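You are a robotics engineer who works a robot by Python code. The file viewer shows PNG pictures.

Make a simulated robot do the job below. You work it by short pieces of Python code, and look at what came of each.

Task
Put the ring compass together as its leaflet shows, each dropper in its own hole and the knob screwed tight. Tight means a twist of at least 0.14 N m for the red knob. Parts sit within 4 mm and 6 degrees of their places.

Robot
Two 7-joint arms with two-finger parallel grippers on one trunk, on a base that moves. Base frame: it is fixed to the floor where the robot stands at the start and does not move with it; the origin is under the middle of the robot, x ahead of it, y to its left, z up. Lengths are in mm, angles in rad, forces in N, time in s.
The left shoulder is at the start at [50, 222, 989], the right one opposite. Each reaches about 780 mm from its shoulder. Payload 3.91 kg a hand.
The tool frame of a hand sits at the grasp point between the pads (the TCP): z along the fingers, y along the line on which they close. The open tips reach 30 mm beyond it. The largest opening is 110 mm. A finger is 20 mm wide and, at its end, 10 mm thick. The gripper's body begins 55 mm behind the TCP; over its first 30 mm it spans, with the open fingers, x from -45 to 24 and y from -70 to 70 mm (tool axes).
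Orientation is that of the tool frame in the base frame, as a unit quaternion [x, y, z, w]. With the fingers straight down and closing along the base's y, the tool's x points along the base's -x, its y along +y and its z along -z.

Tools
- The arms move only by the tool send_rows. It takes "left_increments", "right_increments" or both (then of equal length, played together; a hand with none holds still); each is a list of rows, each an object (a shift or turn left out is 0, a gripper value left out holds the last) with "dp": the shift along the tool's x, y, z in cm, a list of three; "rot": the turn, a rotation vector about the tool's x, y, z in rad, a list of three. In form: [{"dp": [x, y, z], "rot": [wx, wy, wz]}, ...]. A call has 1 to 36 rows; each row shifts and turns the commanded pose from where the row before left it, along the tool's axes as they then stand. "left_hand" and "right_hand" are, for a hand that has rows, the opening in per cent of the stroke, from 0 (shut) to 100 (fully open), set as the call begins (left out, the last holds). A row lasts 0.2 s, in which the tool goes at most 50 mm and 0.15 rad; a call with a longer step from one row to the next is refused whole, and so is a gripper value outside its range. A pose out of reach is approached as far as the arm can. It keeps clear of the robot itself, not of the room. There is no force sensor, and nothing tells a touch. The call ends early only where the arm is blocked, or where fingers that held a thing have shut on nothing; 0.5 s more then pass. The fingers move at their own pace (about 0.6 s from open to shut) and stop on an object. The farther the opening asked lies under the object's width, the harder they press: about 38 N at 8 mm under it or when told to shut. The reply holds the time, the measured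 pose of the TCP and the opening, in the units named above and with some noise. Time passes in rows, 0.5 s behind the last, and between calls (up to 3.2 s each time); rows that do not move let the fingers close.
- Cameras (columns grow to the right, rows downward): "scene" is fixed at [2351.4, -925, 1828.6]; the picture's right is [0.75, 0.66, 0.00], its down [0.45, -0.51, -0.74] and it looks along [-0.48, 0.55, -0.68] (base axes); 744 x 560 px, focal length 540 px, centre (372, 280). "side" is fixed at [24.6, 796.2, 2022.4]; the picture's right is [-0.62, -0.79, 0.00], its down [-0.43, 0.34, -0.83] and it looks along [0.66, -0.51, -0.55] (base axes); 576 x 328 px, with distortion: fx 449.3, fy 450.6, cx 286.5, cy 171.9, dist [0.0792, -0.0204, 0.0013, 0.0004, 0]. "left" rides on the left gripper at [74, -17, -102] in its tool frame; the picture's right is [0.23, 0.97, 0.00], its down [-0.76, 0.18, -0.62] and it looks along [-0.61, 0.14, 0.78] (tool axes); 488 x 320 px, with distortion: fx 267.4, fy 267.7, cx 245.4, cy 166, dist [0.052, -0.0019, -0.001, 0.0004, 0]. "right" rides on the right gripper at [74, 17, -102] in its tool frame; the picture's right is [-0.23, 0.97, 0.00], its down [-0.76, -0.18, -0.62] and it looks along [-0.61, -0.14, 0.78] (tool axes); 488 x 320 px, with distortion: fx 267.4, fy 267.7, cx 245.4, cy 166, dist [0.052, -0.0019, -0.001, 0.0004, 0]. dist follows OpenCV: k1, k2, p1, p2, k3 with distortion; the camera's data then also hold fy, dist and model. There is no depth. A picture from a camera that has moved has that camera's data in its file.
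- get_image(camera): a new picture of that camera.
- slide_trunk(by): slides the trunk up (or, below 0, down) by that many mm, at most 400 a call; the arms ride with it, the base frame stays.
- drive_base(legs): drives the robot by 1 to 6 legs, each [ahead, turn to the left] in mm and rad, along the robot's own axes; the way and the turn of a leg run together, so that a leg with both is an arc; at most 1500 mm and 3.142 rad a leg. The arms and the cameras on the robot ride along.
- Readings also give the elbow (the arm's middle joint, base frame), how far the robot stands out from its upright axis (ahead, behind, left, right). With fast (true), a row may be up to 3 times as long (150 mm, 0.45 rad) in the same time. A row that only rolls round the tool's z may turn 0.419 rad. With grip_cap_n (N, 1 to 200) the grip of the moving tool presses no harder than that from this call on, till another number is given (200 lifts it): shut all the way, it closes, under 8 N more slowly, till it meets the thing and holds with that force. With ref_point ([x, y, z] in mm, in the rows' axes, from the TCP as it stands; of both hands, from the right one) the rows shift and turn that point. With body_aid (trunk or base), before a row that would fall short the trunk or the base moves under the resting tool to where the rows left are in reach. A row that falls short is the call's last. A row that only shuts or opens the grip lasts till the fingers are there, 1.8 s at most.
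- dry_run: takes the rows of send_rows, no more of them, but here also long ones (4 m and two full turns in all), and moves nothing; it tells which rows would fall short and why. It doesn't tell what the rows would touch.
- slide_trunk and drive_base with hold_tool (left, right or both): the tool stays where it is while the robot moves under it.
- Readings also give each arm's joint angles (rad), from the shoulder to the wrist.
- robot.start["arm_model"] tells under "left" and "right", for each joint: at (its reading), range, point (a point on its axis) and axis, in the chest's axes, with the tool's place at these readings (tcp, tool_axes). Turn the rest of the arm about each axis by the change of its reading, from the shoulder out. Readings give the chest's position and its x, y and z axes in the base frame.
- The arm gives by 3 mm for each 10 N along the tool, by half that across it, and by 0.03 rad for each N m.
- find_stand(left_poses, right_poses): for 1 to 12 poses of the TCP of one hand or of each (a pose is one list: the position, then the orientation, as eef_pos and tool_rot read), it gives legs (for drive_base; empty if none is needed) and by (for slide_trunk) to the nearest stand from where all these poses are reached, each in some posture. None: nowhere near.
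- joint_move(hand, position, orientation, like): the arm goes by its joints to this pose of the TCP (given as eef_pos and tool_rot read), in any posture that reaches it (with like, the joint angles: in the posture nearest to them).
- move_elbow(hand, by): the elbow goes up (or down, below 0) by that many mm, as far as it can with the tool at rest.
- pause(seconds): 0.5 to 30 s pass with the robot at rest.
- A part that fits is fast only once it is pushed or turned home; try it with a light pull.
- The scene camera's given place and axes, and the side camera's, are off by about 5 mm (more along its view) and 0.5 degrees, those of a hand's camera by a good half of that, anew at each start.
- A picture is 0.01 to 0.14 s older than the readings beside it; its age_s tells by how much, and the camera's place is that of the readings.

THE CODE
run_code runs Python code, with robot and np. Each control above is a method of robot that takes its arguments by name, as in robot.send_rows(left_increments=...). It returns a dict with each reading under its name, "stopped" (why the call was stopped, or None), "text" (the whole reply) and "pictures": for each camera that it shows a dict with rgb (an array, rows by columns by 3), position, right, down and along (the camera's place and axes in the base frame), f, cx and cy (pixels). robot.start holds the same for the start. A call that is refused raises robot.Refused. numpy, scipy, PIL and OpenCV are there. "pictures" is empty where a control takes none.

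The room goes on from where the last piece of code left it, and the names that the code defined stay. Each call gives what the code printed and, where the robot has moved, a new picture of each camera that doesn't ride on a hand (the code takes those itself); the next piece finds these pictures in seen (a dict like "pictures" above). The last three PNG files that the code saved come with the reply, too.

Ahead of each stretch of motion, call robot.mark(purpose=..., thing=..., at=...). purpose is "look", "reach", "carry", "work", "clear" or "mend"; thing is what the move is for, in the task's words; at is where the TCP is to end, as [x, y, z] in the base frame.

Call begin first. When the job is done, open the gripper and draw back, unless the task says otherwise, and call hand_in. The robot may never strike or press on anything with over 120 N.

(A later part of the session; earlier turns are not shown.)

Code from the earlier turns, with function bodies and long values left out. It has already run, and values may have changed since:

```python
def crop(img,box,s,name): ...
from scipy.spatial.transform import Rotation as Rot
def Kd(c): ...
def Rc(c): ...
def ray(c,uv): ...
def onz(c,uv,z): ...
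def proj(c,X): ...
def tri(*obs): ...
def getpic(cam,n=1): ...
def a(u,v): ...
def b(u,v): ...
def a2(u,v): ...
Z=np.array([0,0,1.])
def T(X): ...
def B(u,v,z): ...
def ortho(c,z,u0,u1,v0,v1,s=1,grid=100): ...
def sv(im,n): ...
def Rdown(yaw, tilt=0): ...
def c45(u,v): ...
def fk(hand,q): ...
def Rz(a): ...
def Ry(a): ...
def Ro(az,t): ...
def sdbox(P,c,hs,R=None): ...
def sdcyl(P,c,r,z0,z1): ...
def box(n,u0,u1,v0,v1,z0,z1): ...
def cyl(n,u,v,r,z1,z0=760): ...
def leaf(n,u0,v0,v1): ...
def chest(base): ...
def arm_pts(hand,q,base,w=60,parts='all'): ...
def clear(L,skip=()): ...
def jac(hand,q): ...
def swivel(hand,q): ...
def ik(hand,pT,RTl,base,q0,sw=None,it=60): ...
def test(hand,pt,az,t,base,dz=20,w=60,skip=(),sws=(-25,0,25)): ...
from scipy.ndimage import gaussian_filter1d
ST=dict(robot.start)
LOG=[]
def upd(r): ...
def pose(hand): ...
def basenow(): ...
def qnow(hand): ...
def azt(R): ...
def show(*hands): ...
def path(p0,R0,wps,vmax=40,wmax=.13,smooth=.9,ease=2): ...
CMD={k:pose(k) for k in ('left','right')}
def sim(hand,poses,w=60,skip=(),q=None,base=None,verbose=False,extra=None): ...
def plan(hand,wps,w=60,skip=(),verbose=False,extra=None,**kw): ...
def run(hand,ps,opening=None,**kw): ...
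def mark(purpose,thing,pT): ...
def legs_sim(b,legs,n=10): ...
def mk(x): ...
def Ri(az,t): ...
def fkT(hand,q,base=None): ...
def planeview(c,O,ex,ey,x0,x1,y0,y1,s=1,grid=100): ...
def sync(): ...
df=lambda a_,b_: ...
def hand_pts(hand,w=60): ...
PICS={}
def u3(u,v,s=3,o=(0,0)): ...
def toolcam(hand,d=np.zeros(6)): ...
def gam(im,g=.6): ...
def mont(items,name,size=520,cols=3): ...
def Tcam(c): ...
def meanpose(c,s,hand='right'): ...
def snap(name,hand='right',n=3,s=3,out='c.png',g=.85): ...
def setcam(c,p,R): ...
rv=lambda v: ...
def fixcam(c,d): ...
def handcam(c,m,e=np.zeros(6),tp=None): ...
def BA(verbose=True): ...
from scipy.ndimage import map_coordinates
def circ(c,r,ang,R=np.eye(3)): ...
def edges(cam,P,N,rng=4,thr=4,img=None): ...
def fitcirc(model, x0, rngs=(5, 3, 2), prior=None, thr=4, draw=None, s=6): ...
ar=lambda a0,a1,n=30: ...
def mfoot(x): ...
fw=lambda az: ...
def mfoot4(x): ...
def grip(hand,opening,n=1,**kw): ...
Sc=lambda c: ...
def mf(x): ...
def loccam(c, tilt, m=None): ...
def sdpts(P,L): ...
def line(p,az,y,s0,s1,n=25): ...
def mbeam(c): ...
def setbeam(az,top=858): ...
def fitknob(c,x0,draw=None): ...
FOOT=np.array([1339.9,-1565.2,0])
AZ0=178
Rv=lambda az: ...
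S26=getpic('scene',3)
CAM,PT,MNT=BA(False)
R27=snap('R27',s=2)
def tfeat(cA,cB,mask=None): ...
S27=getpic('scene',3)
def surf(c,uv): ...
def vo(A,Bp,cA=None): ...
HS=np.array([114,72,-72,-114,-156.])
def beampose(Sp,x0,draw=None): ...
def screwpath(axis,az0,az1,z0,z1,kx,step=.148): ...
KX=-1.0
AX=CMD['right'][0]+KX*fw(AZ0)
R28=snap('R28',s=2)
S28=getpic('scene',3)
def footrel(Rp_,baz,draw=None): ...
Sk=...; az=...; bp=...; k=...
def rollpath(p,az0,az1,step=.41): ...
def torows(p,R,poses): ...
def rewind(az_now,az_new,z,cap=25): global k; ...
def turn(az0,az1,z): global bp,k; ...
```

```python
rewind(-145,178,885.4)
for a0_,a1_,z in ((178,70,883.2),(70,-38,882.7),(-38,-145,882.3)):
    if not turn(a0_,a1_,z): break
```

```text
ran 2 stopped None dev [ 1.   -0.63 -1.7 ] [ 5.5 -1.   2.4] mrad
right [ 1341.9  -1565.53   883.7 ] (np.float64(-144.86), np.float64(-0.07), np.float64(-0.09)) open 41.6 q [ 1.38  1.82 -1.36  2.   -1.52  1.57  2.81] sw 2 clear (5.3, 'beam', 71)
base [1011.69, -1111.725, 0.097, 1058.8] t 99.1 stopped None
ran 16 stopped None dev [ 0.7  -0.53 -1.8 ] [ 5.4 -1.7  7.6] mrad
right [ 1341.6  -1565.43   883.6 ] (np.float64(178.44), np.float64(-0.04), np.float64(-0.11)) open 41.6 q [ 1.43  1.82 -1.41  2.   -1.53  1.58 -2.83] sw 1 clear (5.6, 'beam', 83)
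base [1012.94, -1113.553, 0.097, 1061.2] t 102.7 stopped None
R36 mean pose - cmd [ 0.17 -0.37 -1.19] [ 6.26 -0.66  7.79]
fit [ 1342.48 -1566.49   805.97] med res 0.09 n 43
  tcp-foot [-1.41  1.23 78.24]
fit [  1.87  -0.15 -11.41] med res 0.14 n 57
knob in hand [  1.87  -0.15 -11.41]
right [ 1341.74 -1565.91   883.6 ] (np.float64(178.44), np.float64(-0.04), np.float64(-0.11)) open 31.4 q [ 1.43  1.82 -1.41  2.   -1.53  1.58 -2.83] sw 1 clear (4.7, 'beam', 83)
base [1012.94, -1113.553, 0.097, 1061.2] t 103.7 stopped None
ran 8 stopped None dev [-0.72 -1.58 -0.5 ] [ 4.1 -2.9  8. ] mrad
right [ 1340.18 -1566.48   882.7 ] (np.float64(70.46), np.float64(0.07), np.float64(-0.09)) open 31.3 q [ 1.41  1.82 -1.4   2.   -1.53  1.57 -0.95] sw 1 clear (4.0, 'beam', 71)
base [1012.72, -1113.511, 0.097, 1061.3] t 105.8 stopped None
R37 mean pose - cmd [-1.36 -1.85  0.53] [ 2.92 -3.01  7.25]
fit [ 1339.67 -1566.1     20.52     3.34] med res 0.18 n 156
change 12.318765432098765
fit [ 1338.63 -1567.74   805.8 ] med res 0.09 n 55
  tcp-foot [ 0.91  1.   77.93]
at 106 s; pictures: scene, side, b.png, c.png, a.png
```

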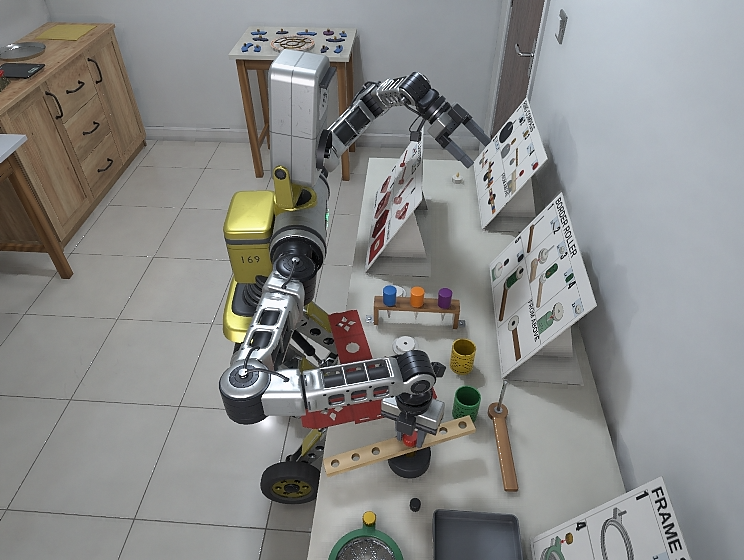

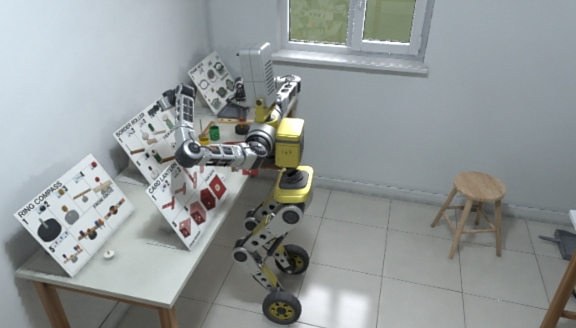

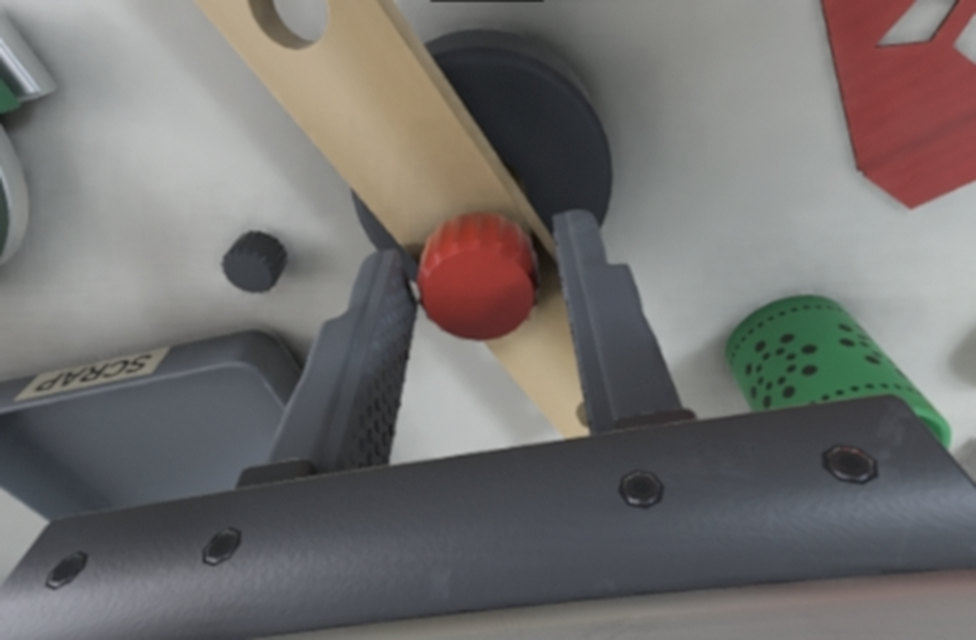

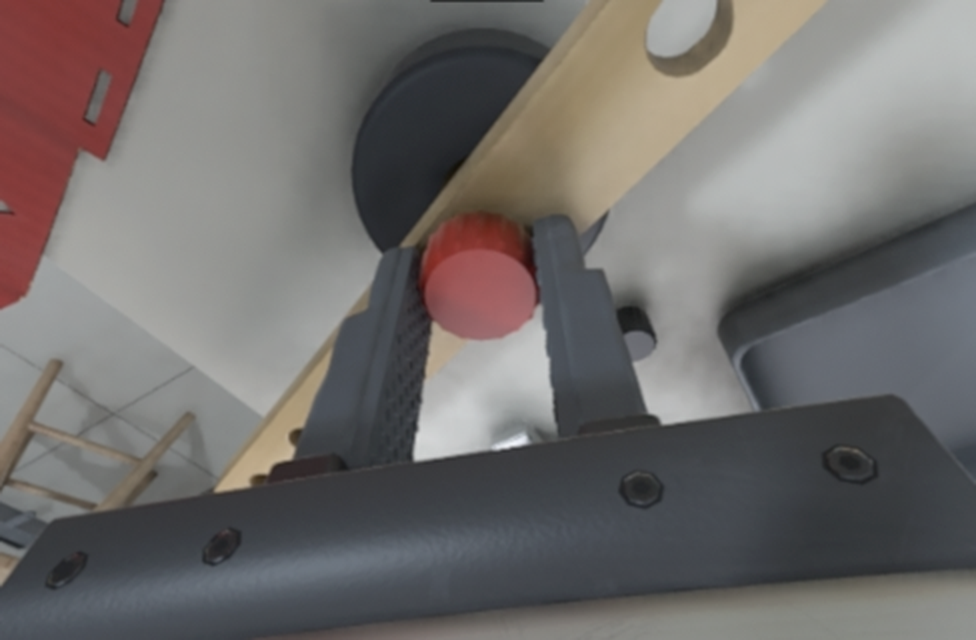

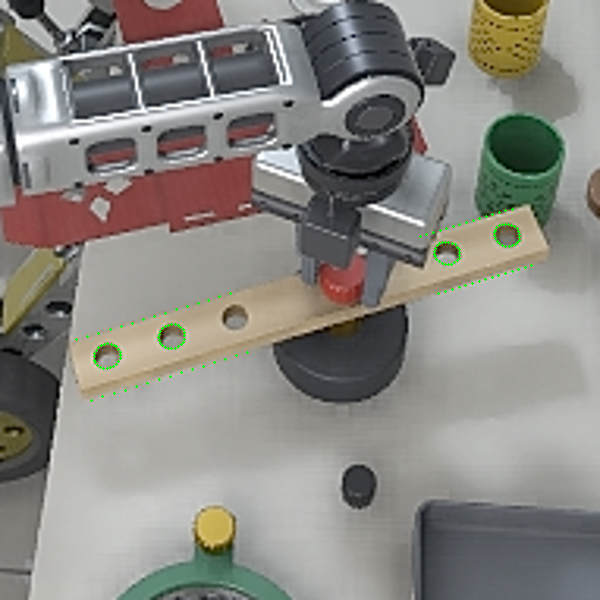

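```python
for a0_,a1_,z in ((70,-38,882.3),(-38,-145,881.8)):
    if not turn(a0_,a1_,z): break
```

```text
ran 8 stopped None dev [-0.72 -1.08  0.  ] [-0.9 -0.1  1.9] mrad
right [ 1340.18 -1565.98   882.3 ] (np.float64(-37.89), np.float64(0.12), np.float64(-0.23)) open 31.3 q [ 1.4   1.82 -1.39  2.   -1.53  1.57  0.94] sw 2 clear (3.4, 'beam', 72)
base [1012.481, -1113.33, 0.097, 1060.9] t 107.8 stopped None
R38 mean pose - cmd [-1.3  -0.47  0.82] [0.73 1.05 1.31]
fit [ 1338.17 -1566.3     16.58     9.64] med res 0.43 n 118
change 20.819506172839507
fit [ 1338.9  -1564.21   805.64] med res 0.07 n 54
  tcp-foot [ 0.7  -1.15 77.48]
at 108 s; pictures: scene, side, c.png, a.png
```

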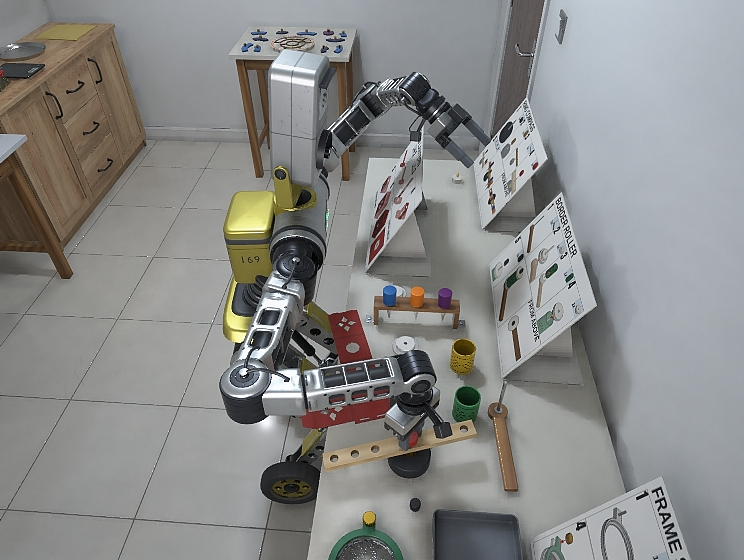

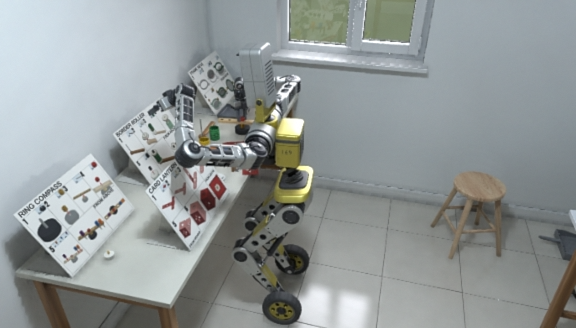

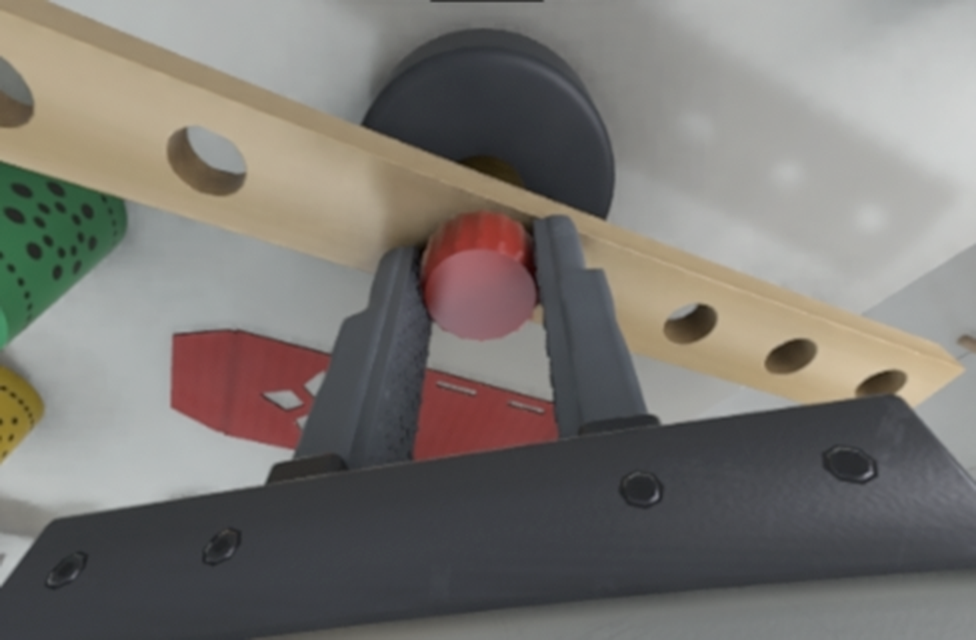

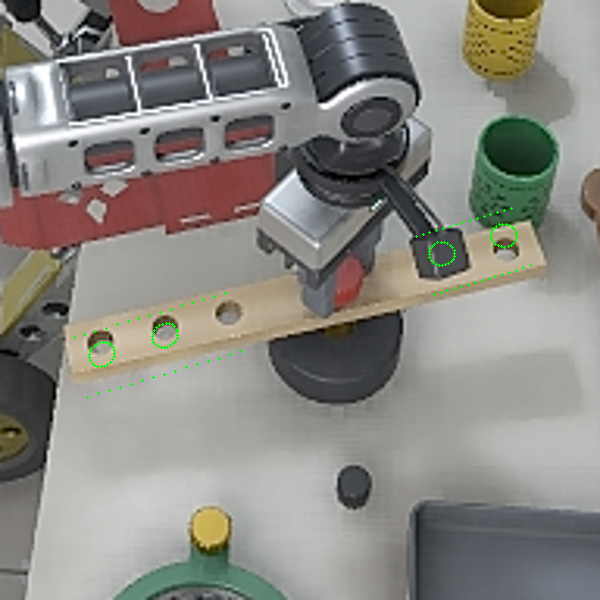

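```python
def beamfull(Sp,Rp_=None,draw='a.png',t0=1.5):
    cc=Sc(Sp); im=cc['rgb'].astype(float); wood=np.clip(im[...,0]-im[...,2],0,45)*(im[...,1]>im[...,2]+10)*(im[...,0]>120)
    sc=[]
    for az in np.arange(-140,50,.5):
        X=np.array([FOOT+s*fw(az)+y*fw(az+90)+Z*(843+s*t0*.0175) for s in (-170,-135,-95,-50,50,93,128) for y in (-16,-8,0,8,16)]); uv=proj(cc,X); sc.append((map_coordinates(wood,[uv[:,1],uv[:,0]],order=1).mean(),az))
    sc=np.array(sc); az=sc[gaussian_filter1d(sc[:,0],2).argmax(),1]
    def fr(x): return Rz(np.radians(x[3]))@Ry(-np.radians(x[4])),np.array(x[:3])
    def mS(x):
        R,o=fr(x); return [(cc,circ(o+s*R[:,0],8.3,ar(0,345,24),R)) for s in HS]+[(cc,o+np.linspace(s0,s1,15)[:,None]*R[:,0]+17*R[:,1]) for s0,s1 in ((-172,-70),(60,125))]
    x=fitcirc(mS,[1339.7,-1566,849.5,az,t0],rngs=(2.5,1.5,1),prior=lambda x:[(x[4]-t0)/2,x[2]-849.5],draw=draw if Rp_ is None else None)
    if Rp_ is None: return x
    c=handcam(Rp_,MNT); R,o=fr(x); vis=[s for s in HS if (lambda p:25<p[0]<463 and 22<p[1]<235-p[0]*.14 and not(140<p[0]<325 and p[1]>100))(proj(c,o+s*R[:,0]))]
    def mB(x):
        R,o=fr(x); o=o+x[5:8]; return mS(x)+[(c,circ(o+s*R[:,0],8.3,ar(0,350,36),R)) for s in vis]
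    return fitcirc(mB,np.r_[x,0,0,0],rngs=(3,2,1.5),thr=2,prior=lambda x:x[5:8]/1.5,draw=draw)
for i in (28,30,33,34,37,38): print(i); bf=beamfull(S28 if i==28 else PICS['S%d'%i],PICS['R%d'%i],t0=3)
```

```text
28
fit [ 1339.54 -1565.99   849.47    18.72     3.82] med res 0.13 n 152
fit [ 1339.43 -1565.56   848.72    18.21     4.84     0.58    -1.52     0.18] med res 0.12 n 261
30
fit [ 1339.57 -1565.99   849.48    18.67     3.81] med res 0.15 n 152
fit [ 1339.4  -1564.68   847.27    18.11     4.92    -0.22     0.64     2.18] med res 0.18 n 297
33
fit [ 1339.58 -1566.01   849.48    18.61     3.87] med res 0.15 n 151
fit [ 1339.44 -1564.82   847.41    17.99     4.96     0.       0.       0.  ] med res 0.13 n 153
34
fit [ 1339.63 -1566.04   849.51    18.56     3.88] med res 0.15 n 141
fit [ 1339.38 -1564.53   846.94    17.86     5.24    -1.44     0.33     2.81] med res 0.15 n 258
37
fit [ 1339.67 -1565.84   849.52    20.31     3.68] med res 0.13 n 151
fit [ 1339.61 -1565.33   848.67    20.04     4.19     0.       0.       0.  ] med res 0.14 n 153
38
fit [ 1339.96 -1566.8    849.47    16.31     3.06] med res 0.13 n 137
fit [ 1339.66 -1565.62   847.81    15.72     4.42    -1.35     0.19     0.92] med res 0.15 n 259
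at 108 s; pictures: a.png
```

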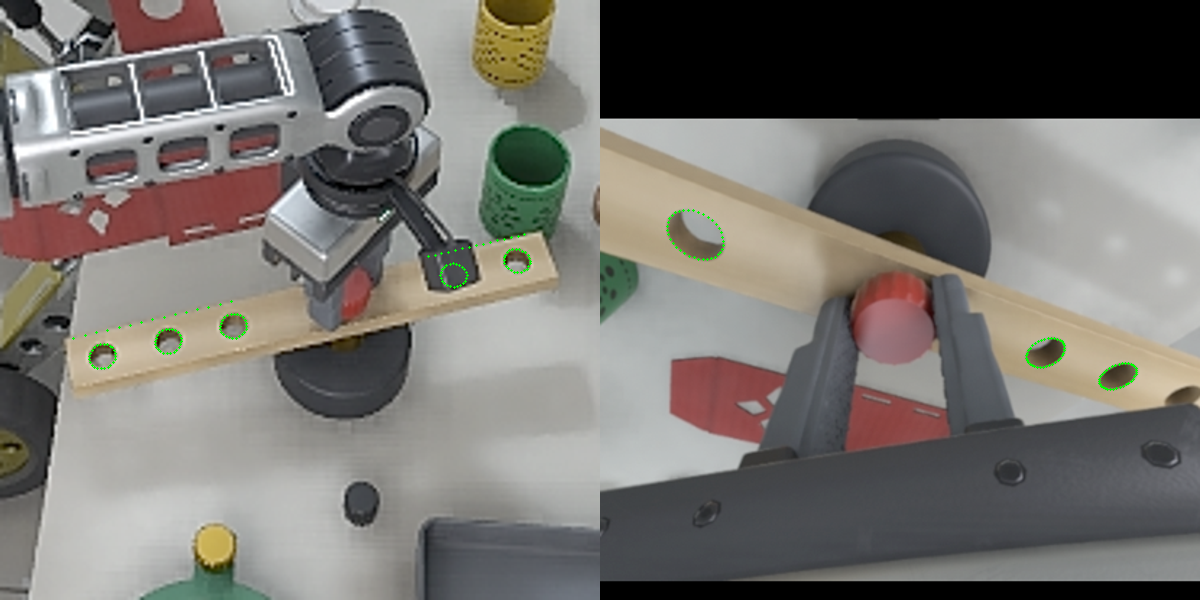

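```python
def turn(az0,az1,z,lim=12,t0=2):
    global k,bf,bp
    pA=np.r_[AX[:2],z]; r=run('right',[(pA,Rv(az0))]+rollpath(pA,az0,az1,.36))
    c=snap('R%d'%k,s=2); Sk=getpic('scene',3); PICS['S%d'%k]=Sk; k+=1
    old=bf; bf=beamfull(Sk,c,t0=t0); bp=[bf[0],bf[1],bf[3],bf[4]]; footrel(c,bf[3])
    return not(r['stopped'] or abs(bf[3]-old[3])>lim)
ok=turn(-38,-145,881.9,t0=3.5)
if ok:
    rewind(-145,178,886.5)
    for a0_,a1_,z,t0 in ((178,70,884.3,2.8),(70,-38,883.8,2),(-38,-145,883.4,1)):
        if not turn(a0_,a1_,z,t0=t0): break
```

```text
ran 7 stopped None dev [0.67 0.75 0.6 ] [ 1.5 -1.   2.4] mrad
right [ 1341.57 -1564.15   882.5 ] (np.float64(-144.86), np.float64(0.07), np.float64(0.09)) open 31.3 q [ 1.44  1.82 -1.43  2.   -1.53  1.58  2.81] sw 1 clear (3.1, 'beam', 84)
base [1012.761, -1113.292, 0.097, 1061.5] t 109.7 stopped None
R39 mean pose - cmd [-0.29 -0.08  1.21] [ 2.28 -1.74  2.61]
fit [ 1339.76 -1566.63   849.29    12.92     3.23] med res 0.12 n 152
fit [ 1339.58 -1565.07   846.61    12.31     4.3      0.       0.       0.  ] med res 0.13 n 153
fit [ 1342.16 -1564.89   805.77] med res 0.06 n 48
  tcp-foot [-1.56 -0.08 77.34]
ran 2 stopped None dev [ 1.07  0.94 -1.8 ] [ 3.5 -1.   2.4] mrad
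right [ 1341.97 -1563.95   884.7 ] (np.float64(-144.86), np.float64(0.0), np.float64(-0.0)) open 42.0 q [ 1.45  1.82 -1.42  2.   -1.53  1.58  2.81] sw 1 clear (6.6, 'beam', 84)
base [1012.86, -1113.492, 0.097, 1061.4] t 110.2 stopped None
ran 16 stopped None dev [ 1.21  0.96 -1.4 ] [ 2.2 -4.8  7.6] mrad
right [ 1342.11 -1563.93   885.1 ] (np.float64(178.44), np.float64(-0.22), np.float64(0.07)) open 42.0 q [ 1.49  1.82 -1.46  2.   -1.54  1.59 -2.83] sw 0 clear (7.1, 'beam', 83)
base [1012.94, -1113.553, 0.097, 1061.6] t 113.7 stopped None
R40 mean pose - cmd [ 1.22 -0.16 -1.2 ] [ 2.32 -4.72  5.8 ]
fit [ 1343.26 -1566.25   805.58] med res 0.09 n 50
  tcp-foot [-1.14  1.2  79.72]
fit [ -2.62   0.98 -19.66] med res 0.09 n 59
knob in hand [ -2.62   0.98 -19.66]
right [ 1342.09 -1564.29   885.2 ] (np.float64(178.44), np.float64(-0.22), np.float64(0.07)) open 30.9 q [ 1.49  1.82 -1.46  2.   -1.54  1.59 -2.83] sw 0 clear (6.0, 'beam', 83)
base [1012.94, -1113.553, 0.097, 1061.6] t 114.6 stopped None
ran 8 stopped None dev [-0.29 -0.03  1.4 ] [-0.9 -0.2  6.4] mrad
right [ 1340.61 -1564.92   885.7 ] (np.float64(70.36), np.float64(-0.25), np.float64(-0.04)) open 30.9 q [ 1.44  1.82 -1.42  2.   -1.53  1.59 -0.94] sw 1 clear (5.6, 'beam', 84)
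base [1012.72, -1113.511, 0.097, 1061.0] t 116.6 stopped None
R41 mean pose - cmd [-0.75 -0.93  1.6 ] [-2.03 -0.13  4.51]
fit [ 1339.82 -1566.57   849.44    13.17     3.13] med res 0.12 n 152
fit [ 1339.7  -1566.61   849.5     12.83     3.83    -0.68    -0.75     0.19] med res 0.13 n 225
fit [ 1339.2  -1566.89   806.27] med res 0.1 n 55
  tcp-foot [ 0.95  1.07 79.62]
ran 8 stopped None dev [-0.37  0.53  1.5 ] [5.9 2.2 3.9] mrad
right [ 1340.53 -1564.36   885.3 ] (np.float64(-37.78), np.float64(-0.23), np.float64(-0.0)) open 30.9 q [ 1.45  1.82 -1.43  2.   -1.53  1.59  0.94] sw 1 clear (4.7, 'beam', 72)
base [1012.481, -1113.33, 0.097, 1061.5] t 118.5 stopped None
R42 mean pose - cmd [-0.6  -0.27  1.72] [6.27 2.79 3.65]
fit [ 1340.01 -1566.59   849.45    13.31     2.19] med res 0.14 n 140
fit [ 1339.6  -1565.39   847.26    11.95     4.58    -0.98    -0.29     2.9 ] med res 0.17 n 220
fit [ 1339.63 -1563.81   806.36] med res 0.08 n 56
  tcp-foot [ 0.68 -1.35 79.16]
ran 7 stopped None dev [ 0.07  0.95 -0.7 ] [ 3.4 -7.   6.8] mrad
right [ 1340.97 -1563.94   882.7 ] (np.float64(-144.61), np.float64(-0.28), np.float64(0.2)) open 30.9 q [ 1.4   1.82 -1.38  2.   -1.52  1.57  2.81] sw 1 clear (3.5, 'beam', 84)
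base [1011.525, -1112.604, 0.097, 1059.1] t 120.3 stopped None
R43 mean pose - cmd [-0.49  0.54  0.19] [ 3.39 -4.97  6.71]
fit [ 1340.14 -1566.78   849.45    13.23     1.6 ] med res 0.15 n 152
fit [ 1340.01 -1565.73   847.7     12.65     2.63     0.       0.       0.  ] med res 0.12 n 153
fit [ 1341.89 -1564.26   804.75] med res 0.08 n 50
  tcp-foot [-1.48 -0.09 78.83]
at 120 s; pictures: scene, side, b.png, c.png, a.png
```

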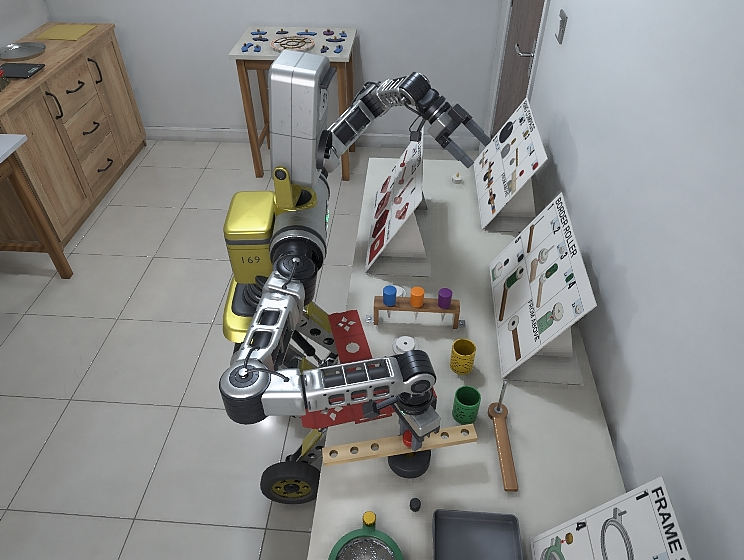

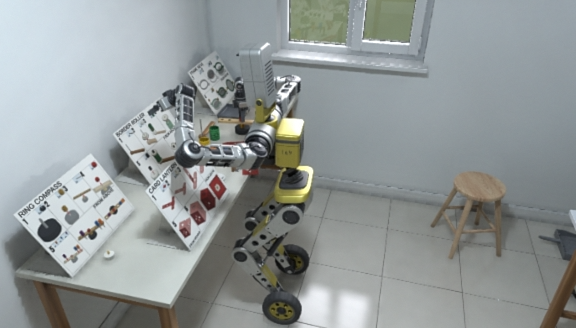

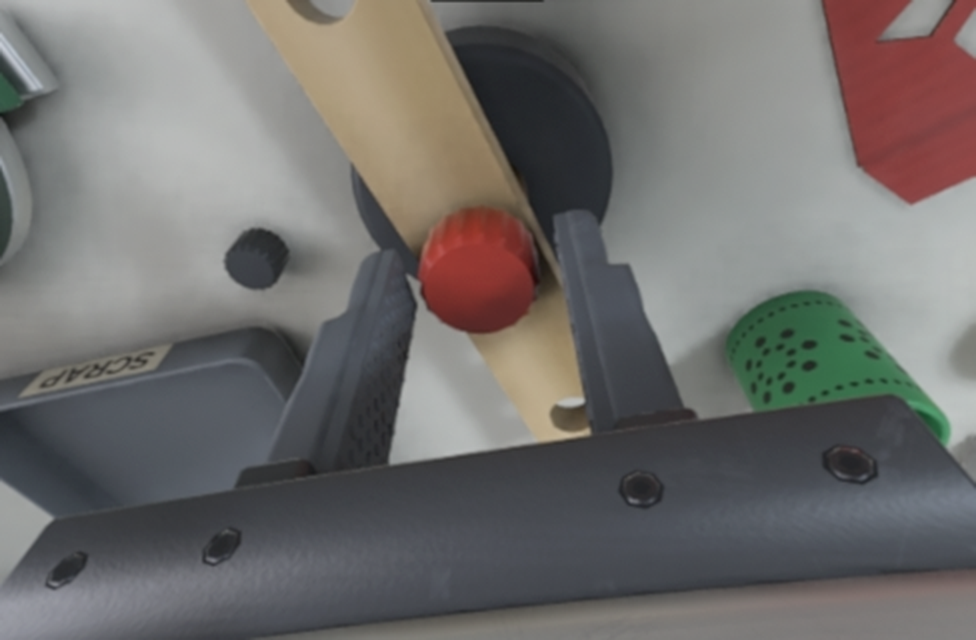

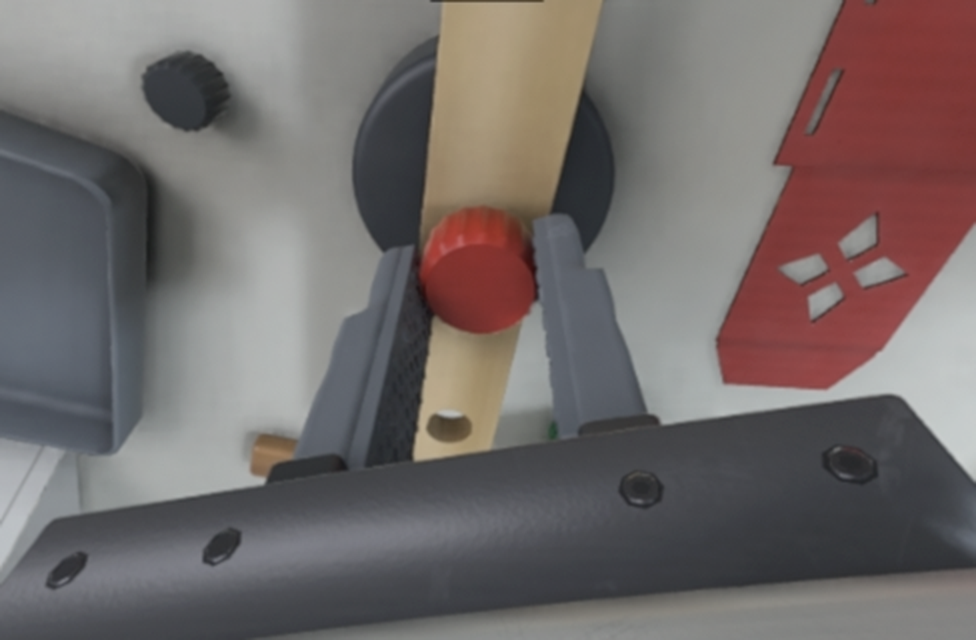

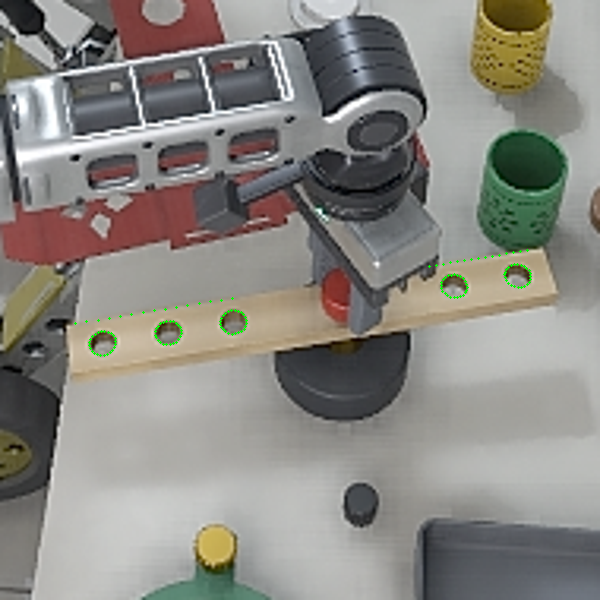

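```python
import io,contextlib
def quiet(f,*a_,**k_):
    with contextlib.redirect_stdout(io.StringIO()): return f(*a_,**k_)
def footfit(Rp_,baz):
    c=handcam(Rp_,MNT); p,R=Rp_['mp']; az=np.degrees(np.arctan2(*(c['position']-p)[1::-1]))
    def vis(X):
        o=c['position']; ok=np.ones(len(X),bool)
        for z in (833,851):
            Y=o+(X-o)*((z-o[2])/(X[:,2]-o[2]))[:,None]; ok&=np.abs((Y-FOOT)@fw(baz+90))>20
        return ok&(proj(c,X)[:,1]<118)
    segs=[]
    for dz,A in ((0,ar(az+62,az+125,25)),(0,ar(az-125,az-62,25)),(-27.4,ar(az-45,az+45,40))):
        ok=vis(circ([1340.5,-1565.7,805.7+dz],45,A)); idx=np.where(ok)[0]
        for g in np.split(idx,np.where(np.diff(idx)>1)[0]+1):
            if len(g)>3: segs.append((dz,A[g]))
    return c,az,quiet(fitcirc,lambda x:[(c,circ(x[:3]+dz*Z,45,A)) for dz,A in segs],[1340.5,-1565.7,805.7])
def knobz(Rp_,baz):
    c,az,f=footfit(Rp_,baz); best=None
    x=quiet(fitcirc,lambda x:[(c,circ(np.r_[f[:2],x[0]]+x[1]*fw(az+90),14.3,ar(az+135,az+225,30)))],[Rp_['mp'][0][2]-17,0],rngs=(3,2,1.5),thr=2); return round(x[0]-f[2],2)
def tilt(Rp_,baz,t0=3):
    c,az,f=footfit(Rp_,baz); fr=lambda x:(Rz(np.radians(x[1]))@Ry(-np.radians(x[2])),np.r_[f[:2]+x[3:5],x[0]])
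    x0=np.array([849,baz,t0,0,0.]); R,o=fr(x0); vis=[s for s in HS if (lambda p:25<p[0]<463 and 22<p[1]<245-p[0]*.14 and not(140<p[0]<325 and p[1]>100))(proj(c,o+s*R[:,0]))]
    def m(x):
        R,o=fr(x); return [(c,circ(o+s*R[:,0],8.3,ar(0,350,36),R)) for s in vis]
    x=quiet(fitcirc,m,x0,rngs=(4,3,2,1.5),thr=2,prior=lambda x:x[3:5]*1.5); return vis,x-[f[2],0,0,0,0]
for n,bz in (('R27',19),('R31',19),('R32',19),('R35',19),('R36',20),('R39',13),('R40',13),('R43',13)): print(n,knobz(PICS[n],bz))
for n,bz in (('R28',18),('R30',18),('R34',18),('R38',16),('R42',12.5)): print(n,knobz(PICS[n],bz),tilt(PICS[n],bz,4))
```

```text
R27 65.0
R31 64.1
R32 63.91
R35 62.83
R36 62.76
R39 61.81
R40 61.75
R43 60.73
R28 65.55 ([np.float64(72.0), np.float64(-114.0), np.float64(-156.0)], array([44.08, 18.28,  4.98, -0.6 ,  0.17]))
R30 64.92 ([np.float64(114.0), np.float64(72.0), np.float64(-72.0), np.float64(-114.0)], array([43.83, 18.13,  4.9 , -0.63, -0.61]))
R34 63.5 ([np.float64(72.0), np.float64(-72.0), np.float64(-114.0)], array([43.47, 17.91,  5.19, -0.72, -0.67]))
R38 62.39 ([np.float64(72.0), np.float64(-72.0), np.float64(-114.0)], array([43.11, 15.74,  4.43, -0.59, -1.22]))
R42 61.33 ([np.float64(72.0), np.float64(-72.0), np.float64(-114.0)], array([43.11, 12.62,  3.42, -0.4 , -1.29]))
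at 120 s; pictures: none, as the robot has not moved
```

```python
rewind(-145,178,885.2)
for a0_,a1_,z,t0 in ((178,70,882.8,1.8),(70,-38,882.2,1)):
    if not turn(a0_,a1_,z,t0=t0): break
c=PICS['R%d'%(k-1)]; print(knobz(c,bf[3]),tilt(c,bf[3],1.5))
```

```text
ran 2 stopped None dev [ 0.05  1.09 -2.5 ] [ 5.4 -5.   6.8] mrad
right [ 1340.95 -1563.8    882.7 ] (np.float64(-144.61), np.float64(-0.25), np.float64(0.04)) open 42.3 q [ 1.4   1.82 -1.38  2.   -1.52  1.57  2.81] sw 1 clear (5.5, 'beam', 71)
base [1011.764, -1112.786, 0.097, 1059.1] t 120.9 stopped None
ran 16 stopped None dev [ 0.11  0.17 -1.1 ] [4.2 0.9 7.6] mrad
right [ 1341.01 -1564.72   884.1 ] (np.float64(178.44), np.float64(0.11), np.float64(-0.04)) open 42.3 q [ 1.49  1.81 -1.46  2.   -1.54  1.59 -2.83] sw 0 clear (4.6, 'beam', 83)
base [1010.819, -1113.7, 0.097, 1060.4] t 124.7 stopped None
R44 mean pose - cmd [ 0.05 -0.47 -0.86] [4.62 1.63 7.12]
fit [ 1342.01 -1566.26   806.64] med res 0.08 n 48
  tcp-foot [-1.06  0.89 77.71]
fit [ -2.5    0.8  -18.42] med res 0.09 n 59
knob in hand [ -2.5    0.8  -18.42]
right [ 1342.13 -1565.07   883.6 ] (np.float64(178.44), np.float64(0.25), np.float64(0.04)) open 30.3 q [ 1.49  1.81 -1.46  2.   -1.54  1.59 -2.83] sw 0 clear (3.7, 'beam', 83)
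base [1010.819, -1113.7, 0.097, 1060.3] t 125.5 stopped None
ran 8 stopped None dev [ 0.69 -0.39  0.4 ] [-2.8 -0.8 10.8] mrad
right [ 1341.59 -1565.29   883.2 ] (np.float64(70.62), np.float64(-0.35), np.float64(-0.11)) open 30.3 q [ 1.47  1.82 -1.45  2.   -1.54  1.59 -0.94] sw 0 clear (3.7, 'beam', 72)
base [1010.429, -1111.898, 0.097, 1060.1] t 127.5 stopped None
R45 mean pose - cmd [-0.2  -1.09  0.75] [-2.49 -0.52  8.57]
fit [ 1340.24 -1566.74   849.33    13.04     1.26] med res 0.15 n 152
fit [ 1340.3  -1567.34   850.36    13.35     0.74    -0.73    -0.02     1.41] med res 0.15 n 189
fit [ 1339.64 -1567.11   804.97] med res 0.08 n 54
  tcp-foot [ 1.06  1.13 78.58]
ran 8 stopped None dev [-0.05 -0.21  0.1 ] [-0.5 -2.9  3.9] mrad
right [ 1340.85 -1565.1    882.3 ] (np.float64(-37.78), np.float64(0.23), np.float64(-0.11)) open 31.1 q [ 1.44  1.82 -1.42  2.   -1.54  1.57  0.94] sw 1 clear (1.3, 'beam', 71)
base [1011.041, -1113.242, 0.097, 1060.2] t 129.6 stopped None
R46 mean pose - cmd [-1.11 -0.83  0.55] [ 0.36 -3.48  3.87]
fit [ 1338.93 -1566.12   849.28     5.14     1.06] med res 0.14 n 146
fit [ 1338.53 -1565.18   847.92     4.11     3.05    -1.62     0.32     2.21] med res 0.19 n 225
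fit [ 1337.75 -1563.37   806.51] med res 0.08 n 58
  tcp-foot [ 2.04 -2.35 76.24]
60.47 ([np.float64(72.0), np.float64(-72.0)], array([43.81,  4.03,  3.32, -0.96, -1.61]))
at 130 s; pictures: scene, side, b.png, c.png, a.png
```

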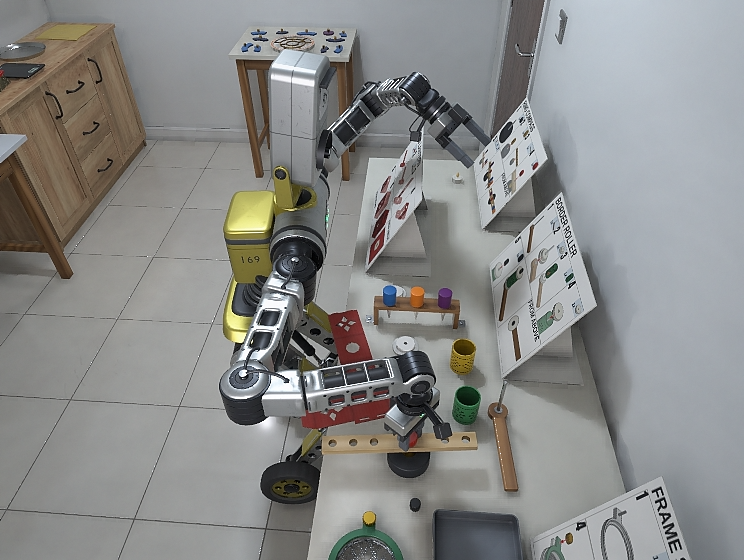

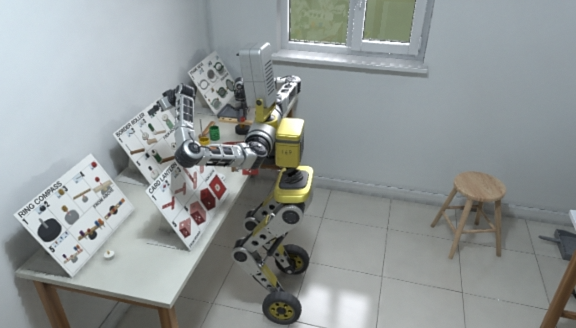

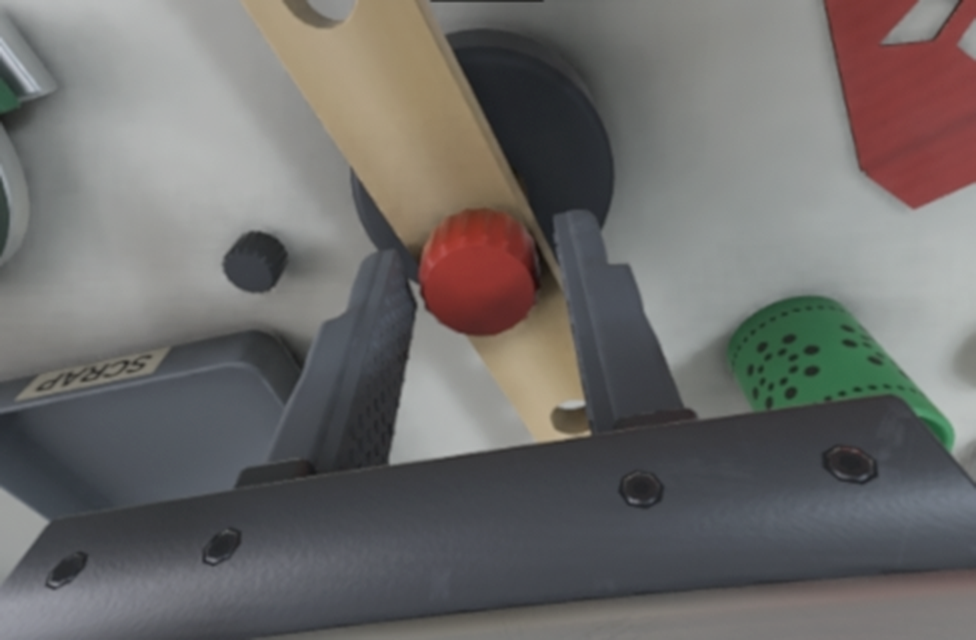

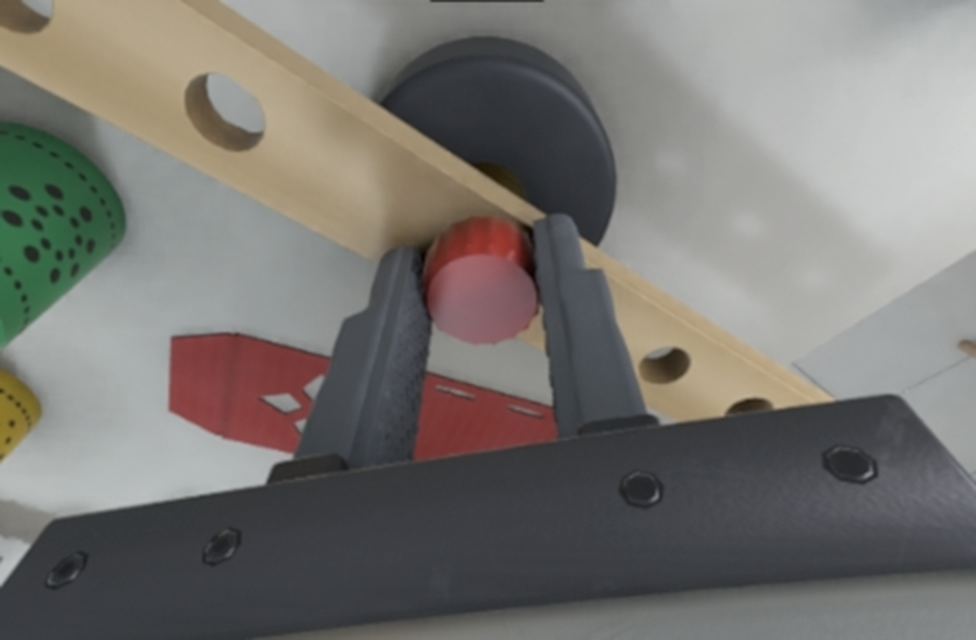

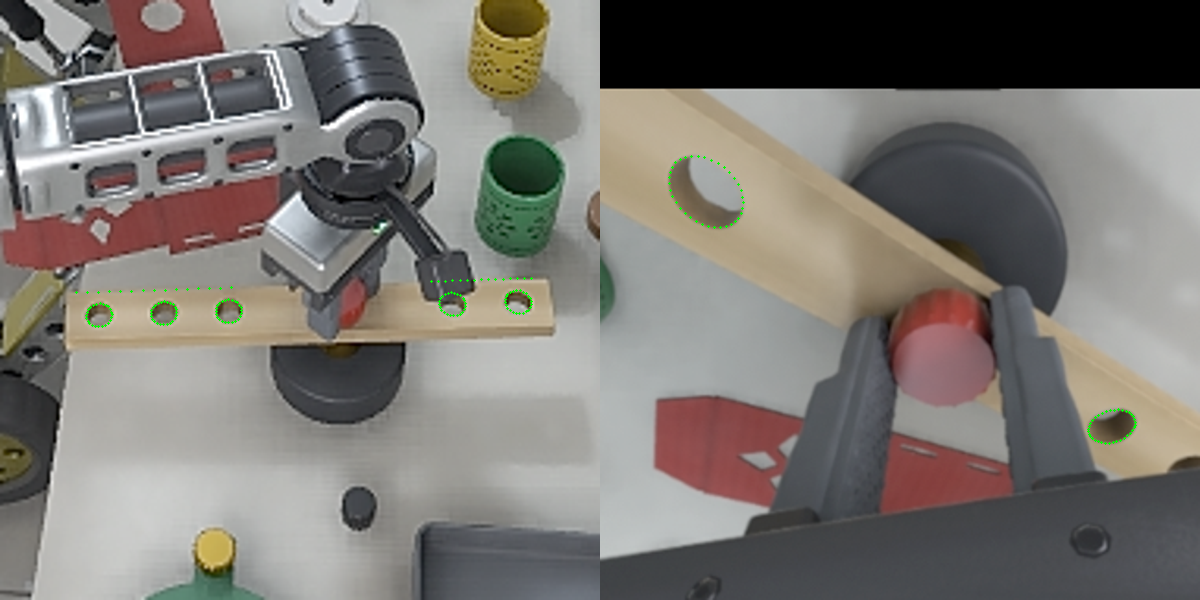

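```python
def handmask(P,w=31):
    P=np.atleast_2d(P); x,y=P[:,0],P[:,1]; d=(w-31)*.95
    return (x>3)&(x<484)&(y>4)&(y<258-x*.148)&~((y>103)&(x>182-d-(y-120)*.42)&(x<300+d+(y-105)*.3))
def tilt2(Rp_,baz,t0=3,draw=None,o0=None):
    c=handcam(Rp_,MNT); 
    if o0 is None: c,az,f=footfit(Rp_,baz); o0=[f[0]-.6,f[1]-.8,f[2]+43.5]
    fr=lambda x:(Rz(np.radians(x[3]))@Ry(-np.radians(x[4]))@rv([np.radians(x[5]),0,0]),x[:3])
    loc=[circ([s,0,0],8.3,ar(0,355,60)) for s in HS]+[np.c_[np.linspace(-170,130,120),np.full(120,y),np.zeros(120)] for y in (-17,17)]
    x0=np.r_[o0,baz,t0,0]; R,o=fr(x0); segs=[]
    for Lp in loc:
        idx=np.where(handmask(proj(c,Lp@R.T+o),Rp_['open']))[0]
        for g in np.split(idx,np.where(np.diff(idx)>1)[0]+1):
            if len(g)>3: segs.append(Lp[g])
    def m(x):
        R,o=fr(x); return [(c,Lp@R.T+o) for Lp in segs]
    return fitcirc(m,x0,rngs=(3,2,1.5,1),thr=2,prior=lambda x:x[5]/1,draw=draw)
for n,bz,t in (('R28',18.2,5),('R30',18.1,5),('R34',18,5),('R38',15.7,4.4),('R42',12.6,3.4),('R46',4.1,3.2)): print(n,end=' '); x=tilt2(PICS[n],bz,t,'a.png')
mont([(gam(PICS[n]['rgb'],.6),190,75,105) for n in ('R30','R38','R42','R46','R44','R45')],'b.png')
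for n,bz in (('R41',13),('R44',13),('R45',13)): print(n,knobz(PICS[n],bz))
```

```text
R28 fit [ 1339.91 -1567.28   848.72    18.17     4.82     1.89] med res 0.08 n 440
R30 fit [ 1339.28 -1563.95   849.41    18.21     4.84     0.74] med res 0.13 n 414
R34 fit [ 1337.89 -1563.97   849.26    18.04     5.01     0.7 ] med res 0.1 n 425
R38 fit [ 1338.32 -1565.16   848.22    15.94     4.12    -0.02] med res 0.11 n 383
R42 fit [ 1339.21 -1564.87   848.94    12.82     3.12     0.3 ] med res 0.13 n 344
R46 fit [ 1336.9  -1564.58   850.16     4.2      2.85    -3.12] med res 0.17 n 229
R41 61.75
R44 60.74
R45 60.67
at 130 s; pictures: a.png, b.png
```

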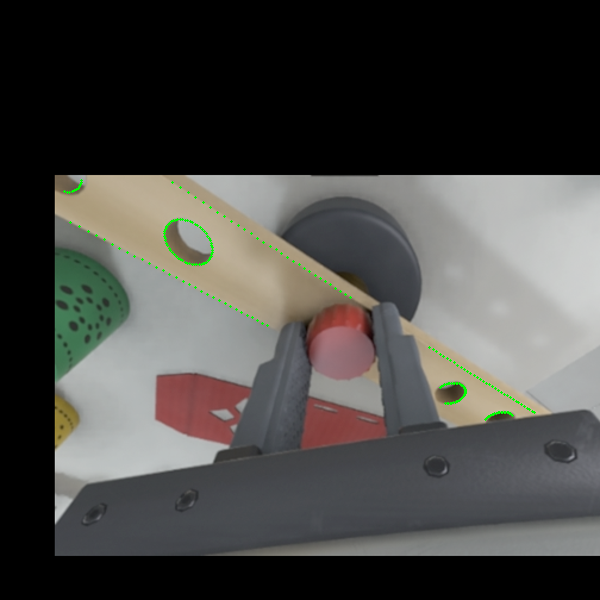

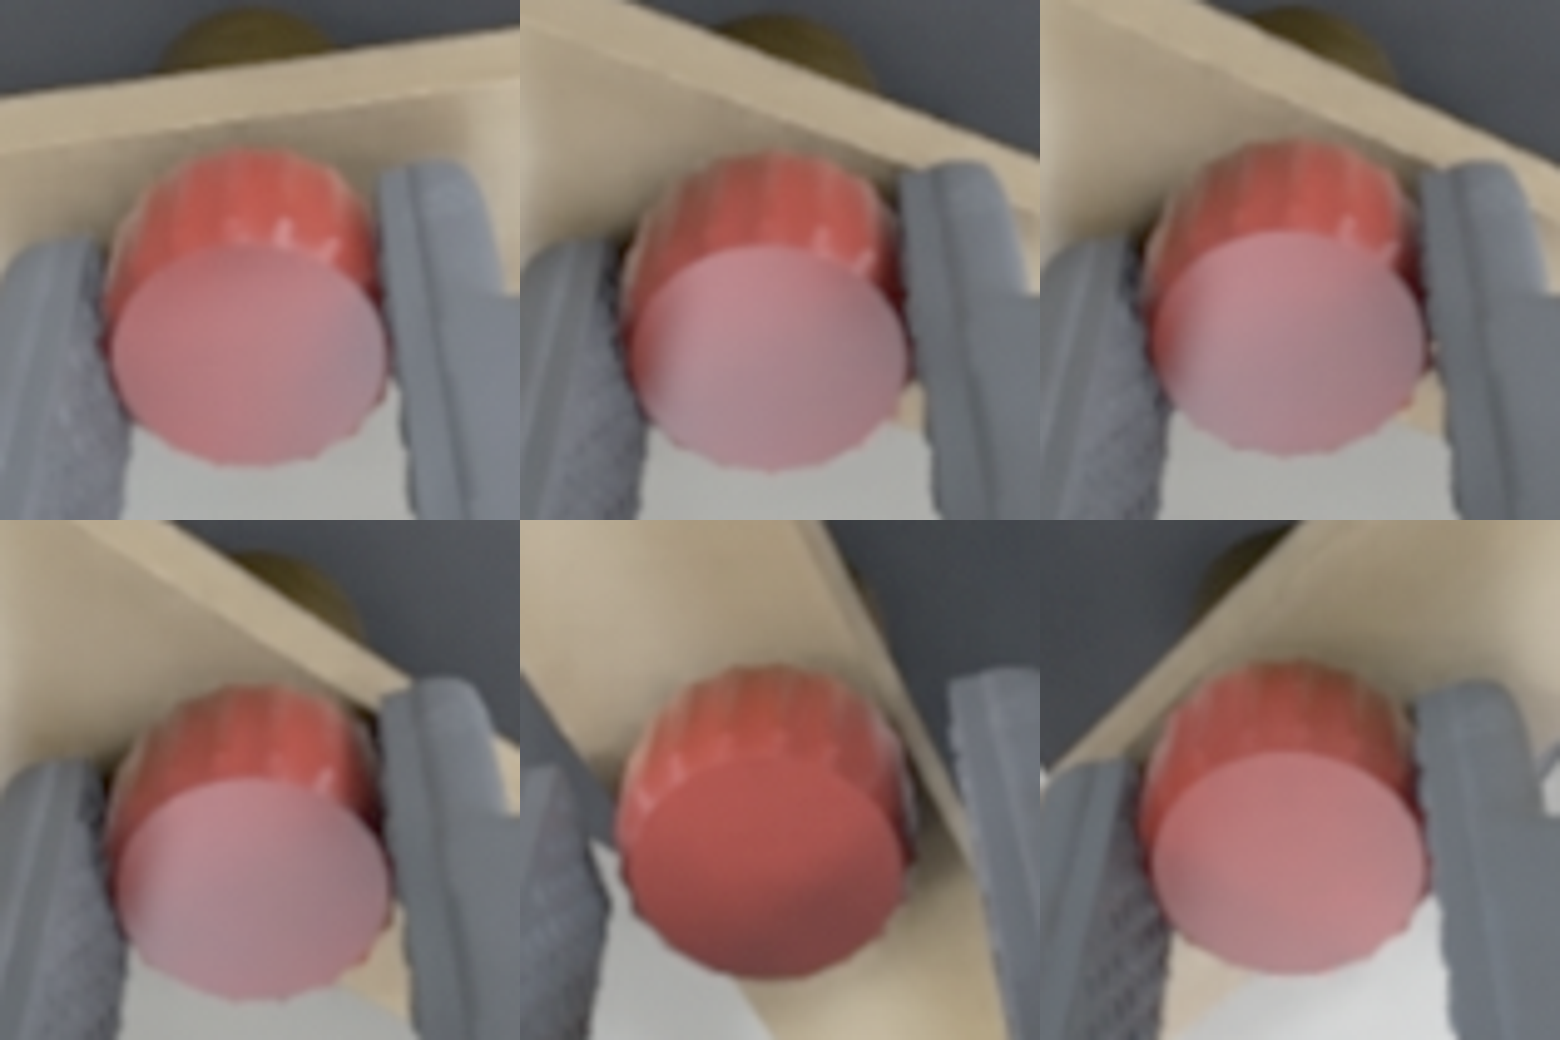

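```python
for n in ('R38','R42','R46'):
    p,R=vo(PICS['R34'],PICS[n]); print(n,p-PICS[n]['cmd'][0],Rot.from_matrix(R@PICS[n]['cmd'][1].T).as_rotvec()*1000)
p,R=PICS['R34']['mp']; n='R34'; print(n,p-PICS[n]['cmd'][0],Rot.from_matrix(R@PICS[n]['cmd'][1].T).as_rotvec()*1000)
for n in ('S43','S45','S46'):
    cc=Sc(PICS[n]); x=fitcirc(lambda x:[(cc,circ([x[0],x[1],778.3],45,ar(-175,-5,50)))],[1340,-1565])
mont([(gam(PICS[n]['rgb'],.8),375,412,70) for n in ('S42','S45','S46')],'a.png')
print(LOG[-1]['text'])
```

```text
vo n 64 corr [-0.2   0.53  1.02  0.89  1.   -2.03] med 0.13
R38 [-1.5   0.07  1.84] [ 1.62  2.04 -0.72]
vo n 63 corr [-0.91  0.3  -0.22  0.15 -0.3   1.36] med 0.12
R42 [-1.51  0.03  1.5 ] [6.41 2.5  5.01]
vo n 62 corr [-0.36  0.15  0.08 -0.65  0.67 -1.85] med 0.16
R46 [-1.47 -0.68  0.62] [-0.29 -2.81  2.02]
R34 [-1.71  0.25  1.12] [3.84 1.57 6.27]
fit [ 1340.31 -1564.21] med res 0.11 n 50
fit [ 1340.32 -1564.18] med res 0.11 n 50
fit [ 1339.1  -1563.84] med res 0.12 n 50
time_s: 129.6
left_eef_pos: [1749.4, 114.4, 1191.3]
left_tool_rot: [-0.098, 0.881, 0.05, 0.46]
left_opening: 110.2
left_joint angles: [2.058, 0.803, -1.293, 1.915, -1.63, 1.271, -2.423]
left_elbow: [1368.2, 200.2, 1165.7]
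right_eef_pos: [2014.3, -435.9, 882.3]
right_tool_rot: [1.0, -0.005, 0.002, 0.001]
right_opening: 31.1
right_joint angles: [1.436, 1.82, -1.424, 2.005, -1.538, 1.569, 0.942]
right_elbow: [1823.9, -656.8, 1072.7]
right joints allow a turn about the tool's z of: [1.92, -3.84]
trunk travel left (down, up): [-302.0, 181.0]
robot x, y, heading: [1483.0, -273.1, 0.746]
stands out: [522.0, 293.0, 489.0, 571.0]
chest position: [1478.4, -275.4, 1060.2]
chest axes: [[0.7335, 0.6797, 0.0002], [-0.6797, 0.7335, 0.0001], [-0.0001, -0.0002, 1.0]]
at 130 s; pictures: a.png
```

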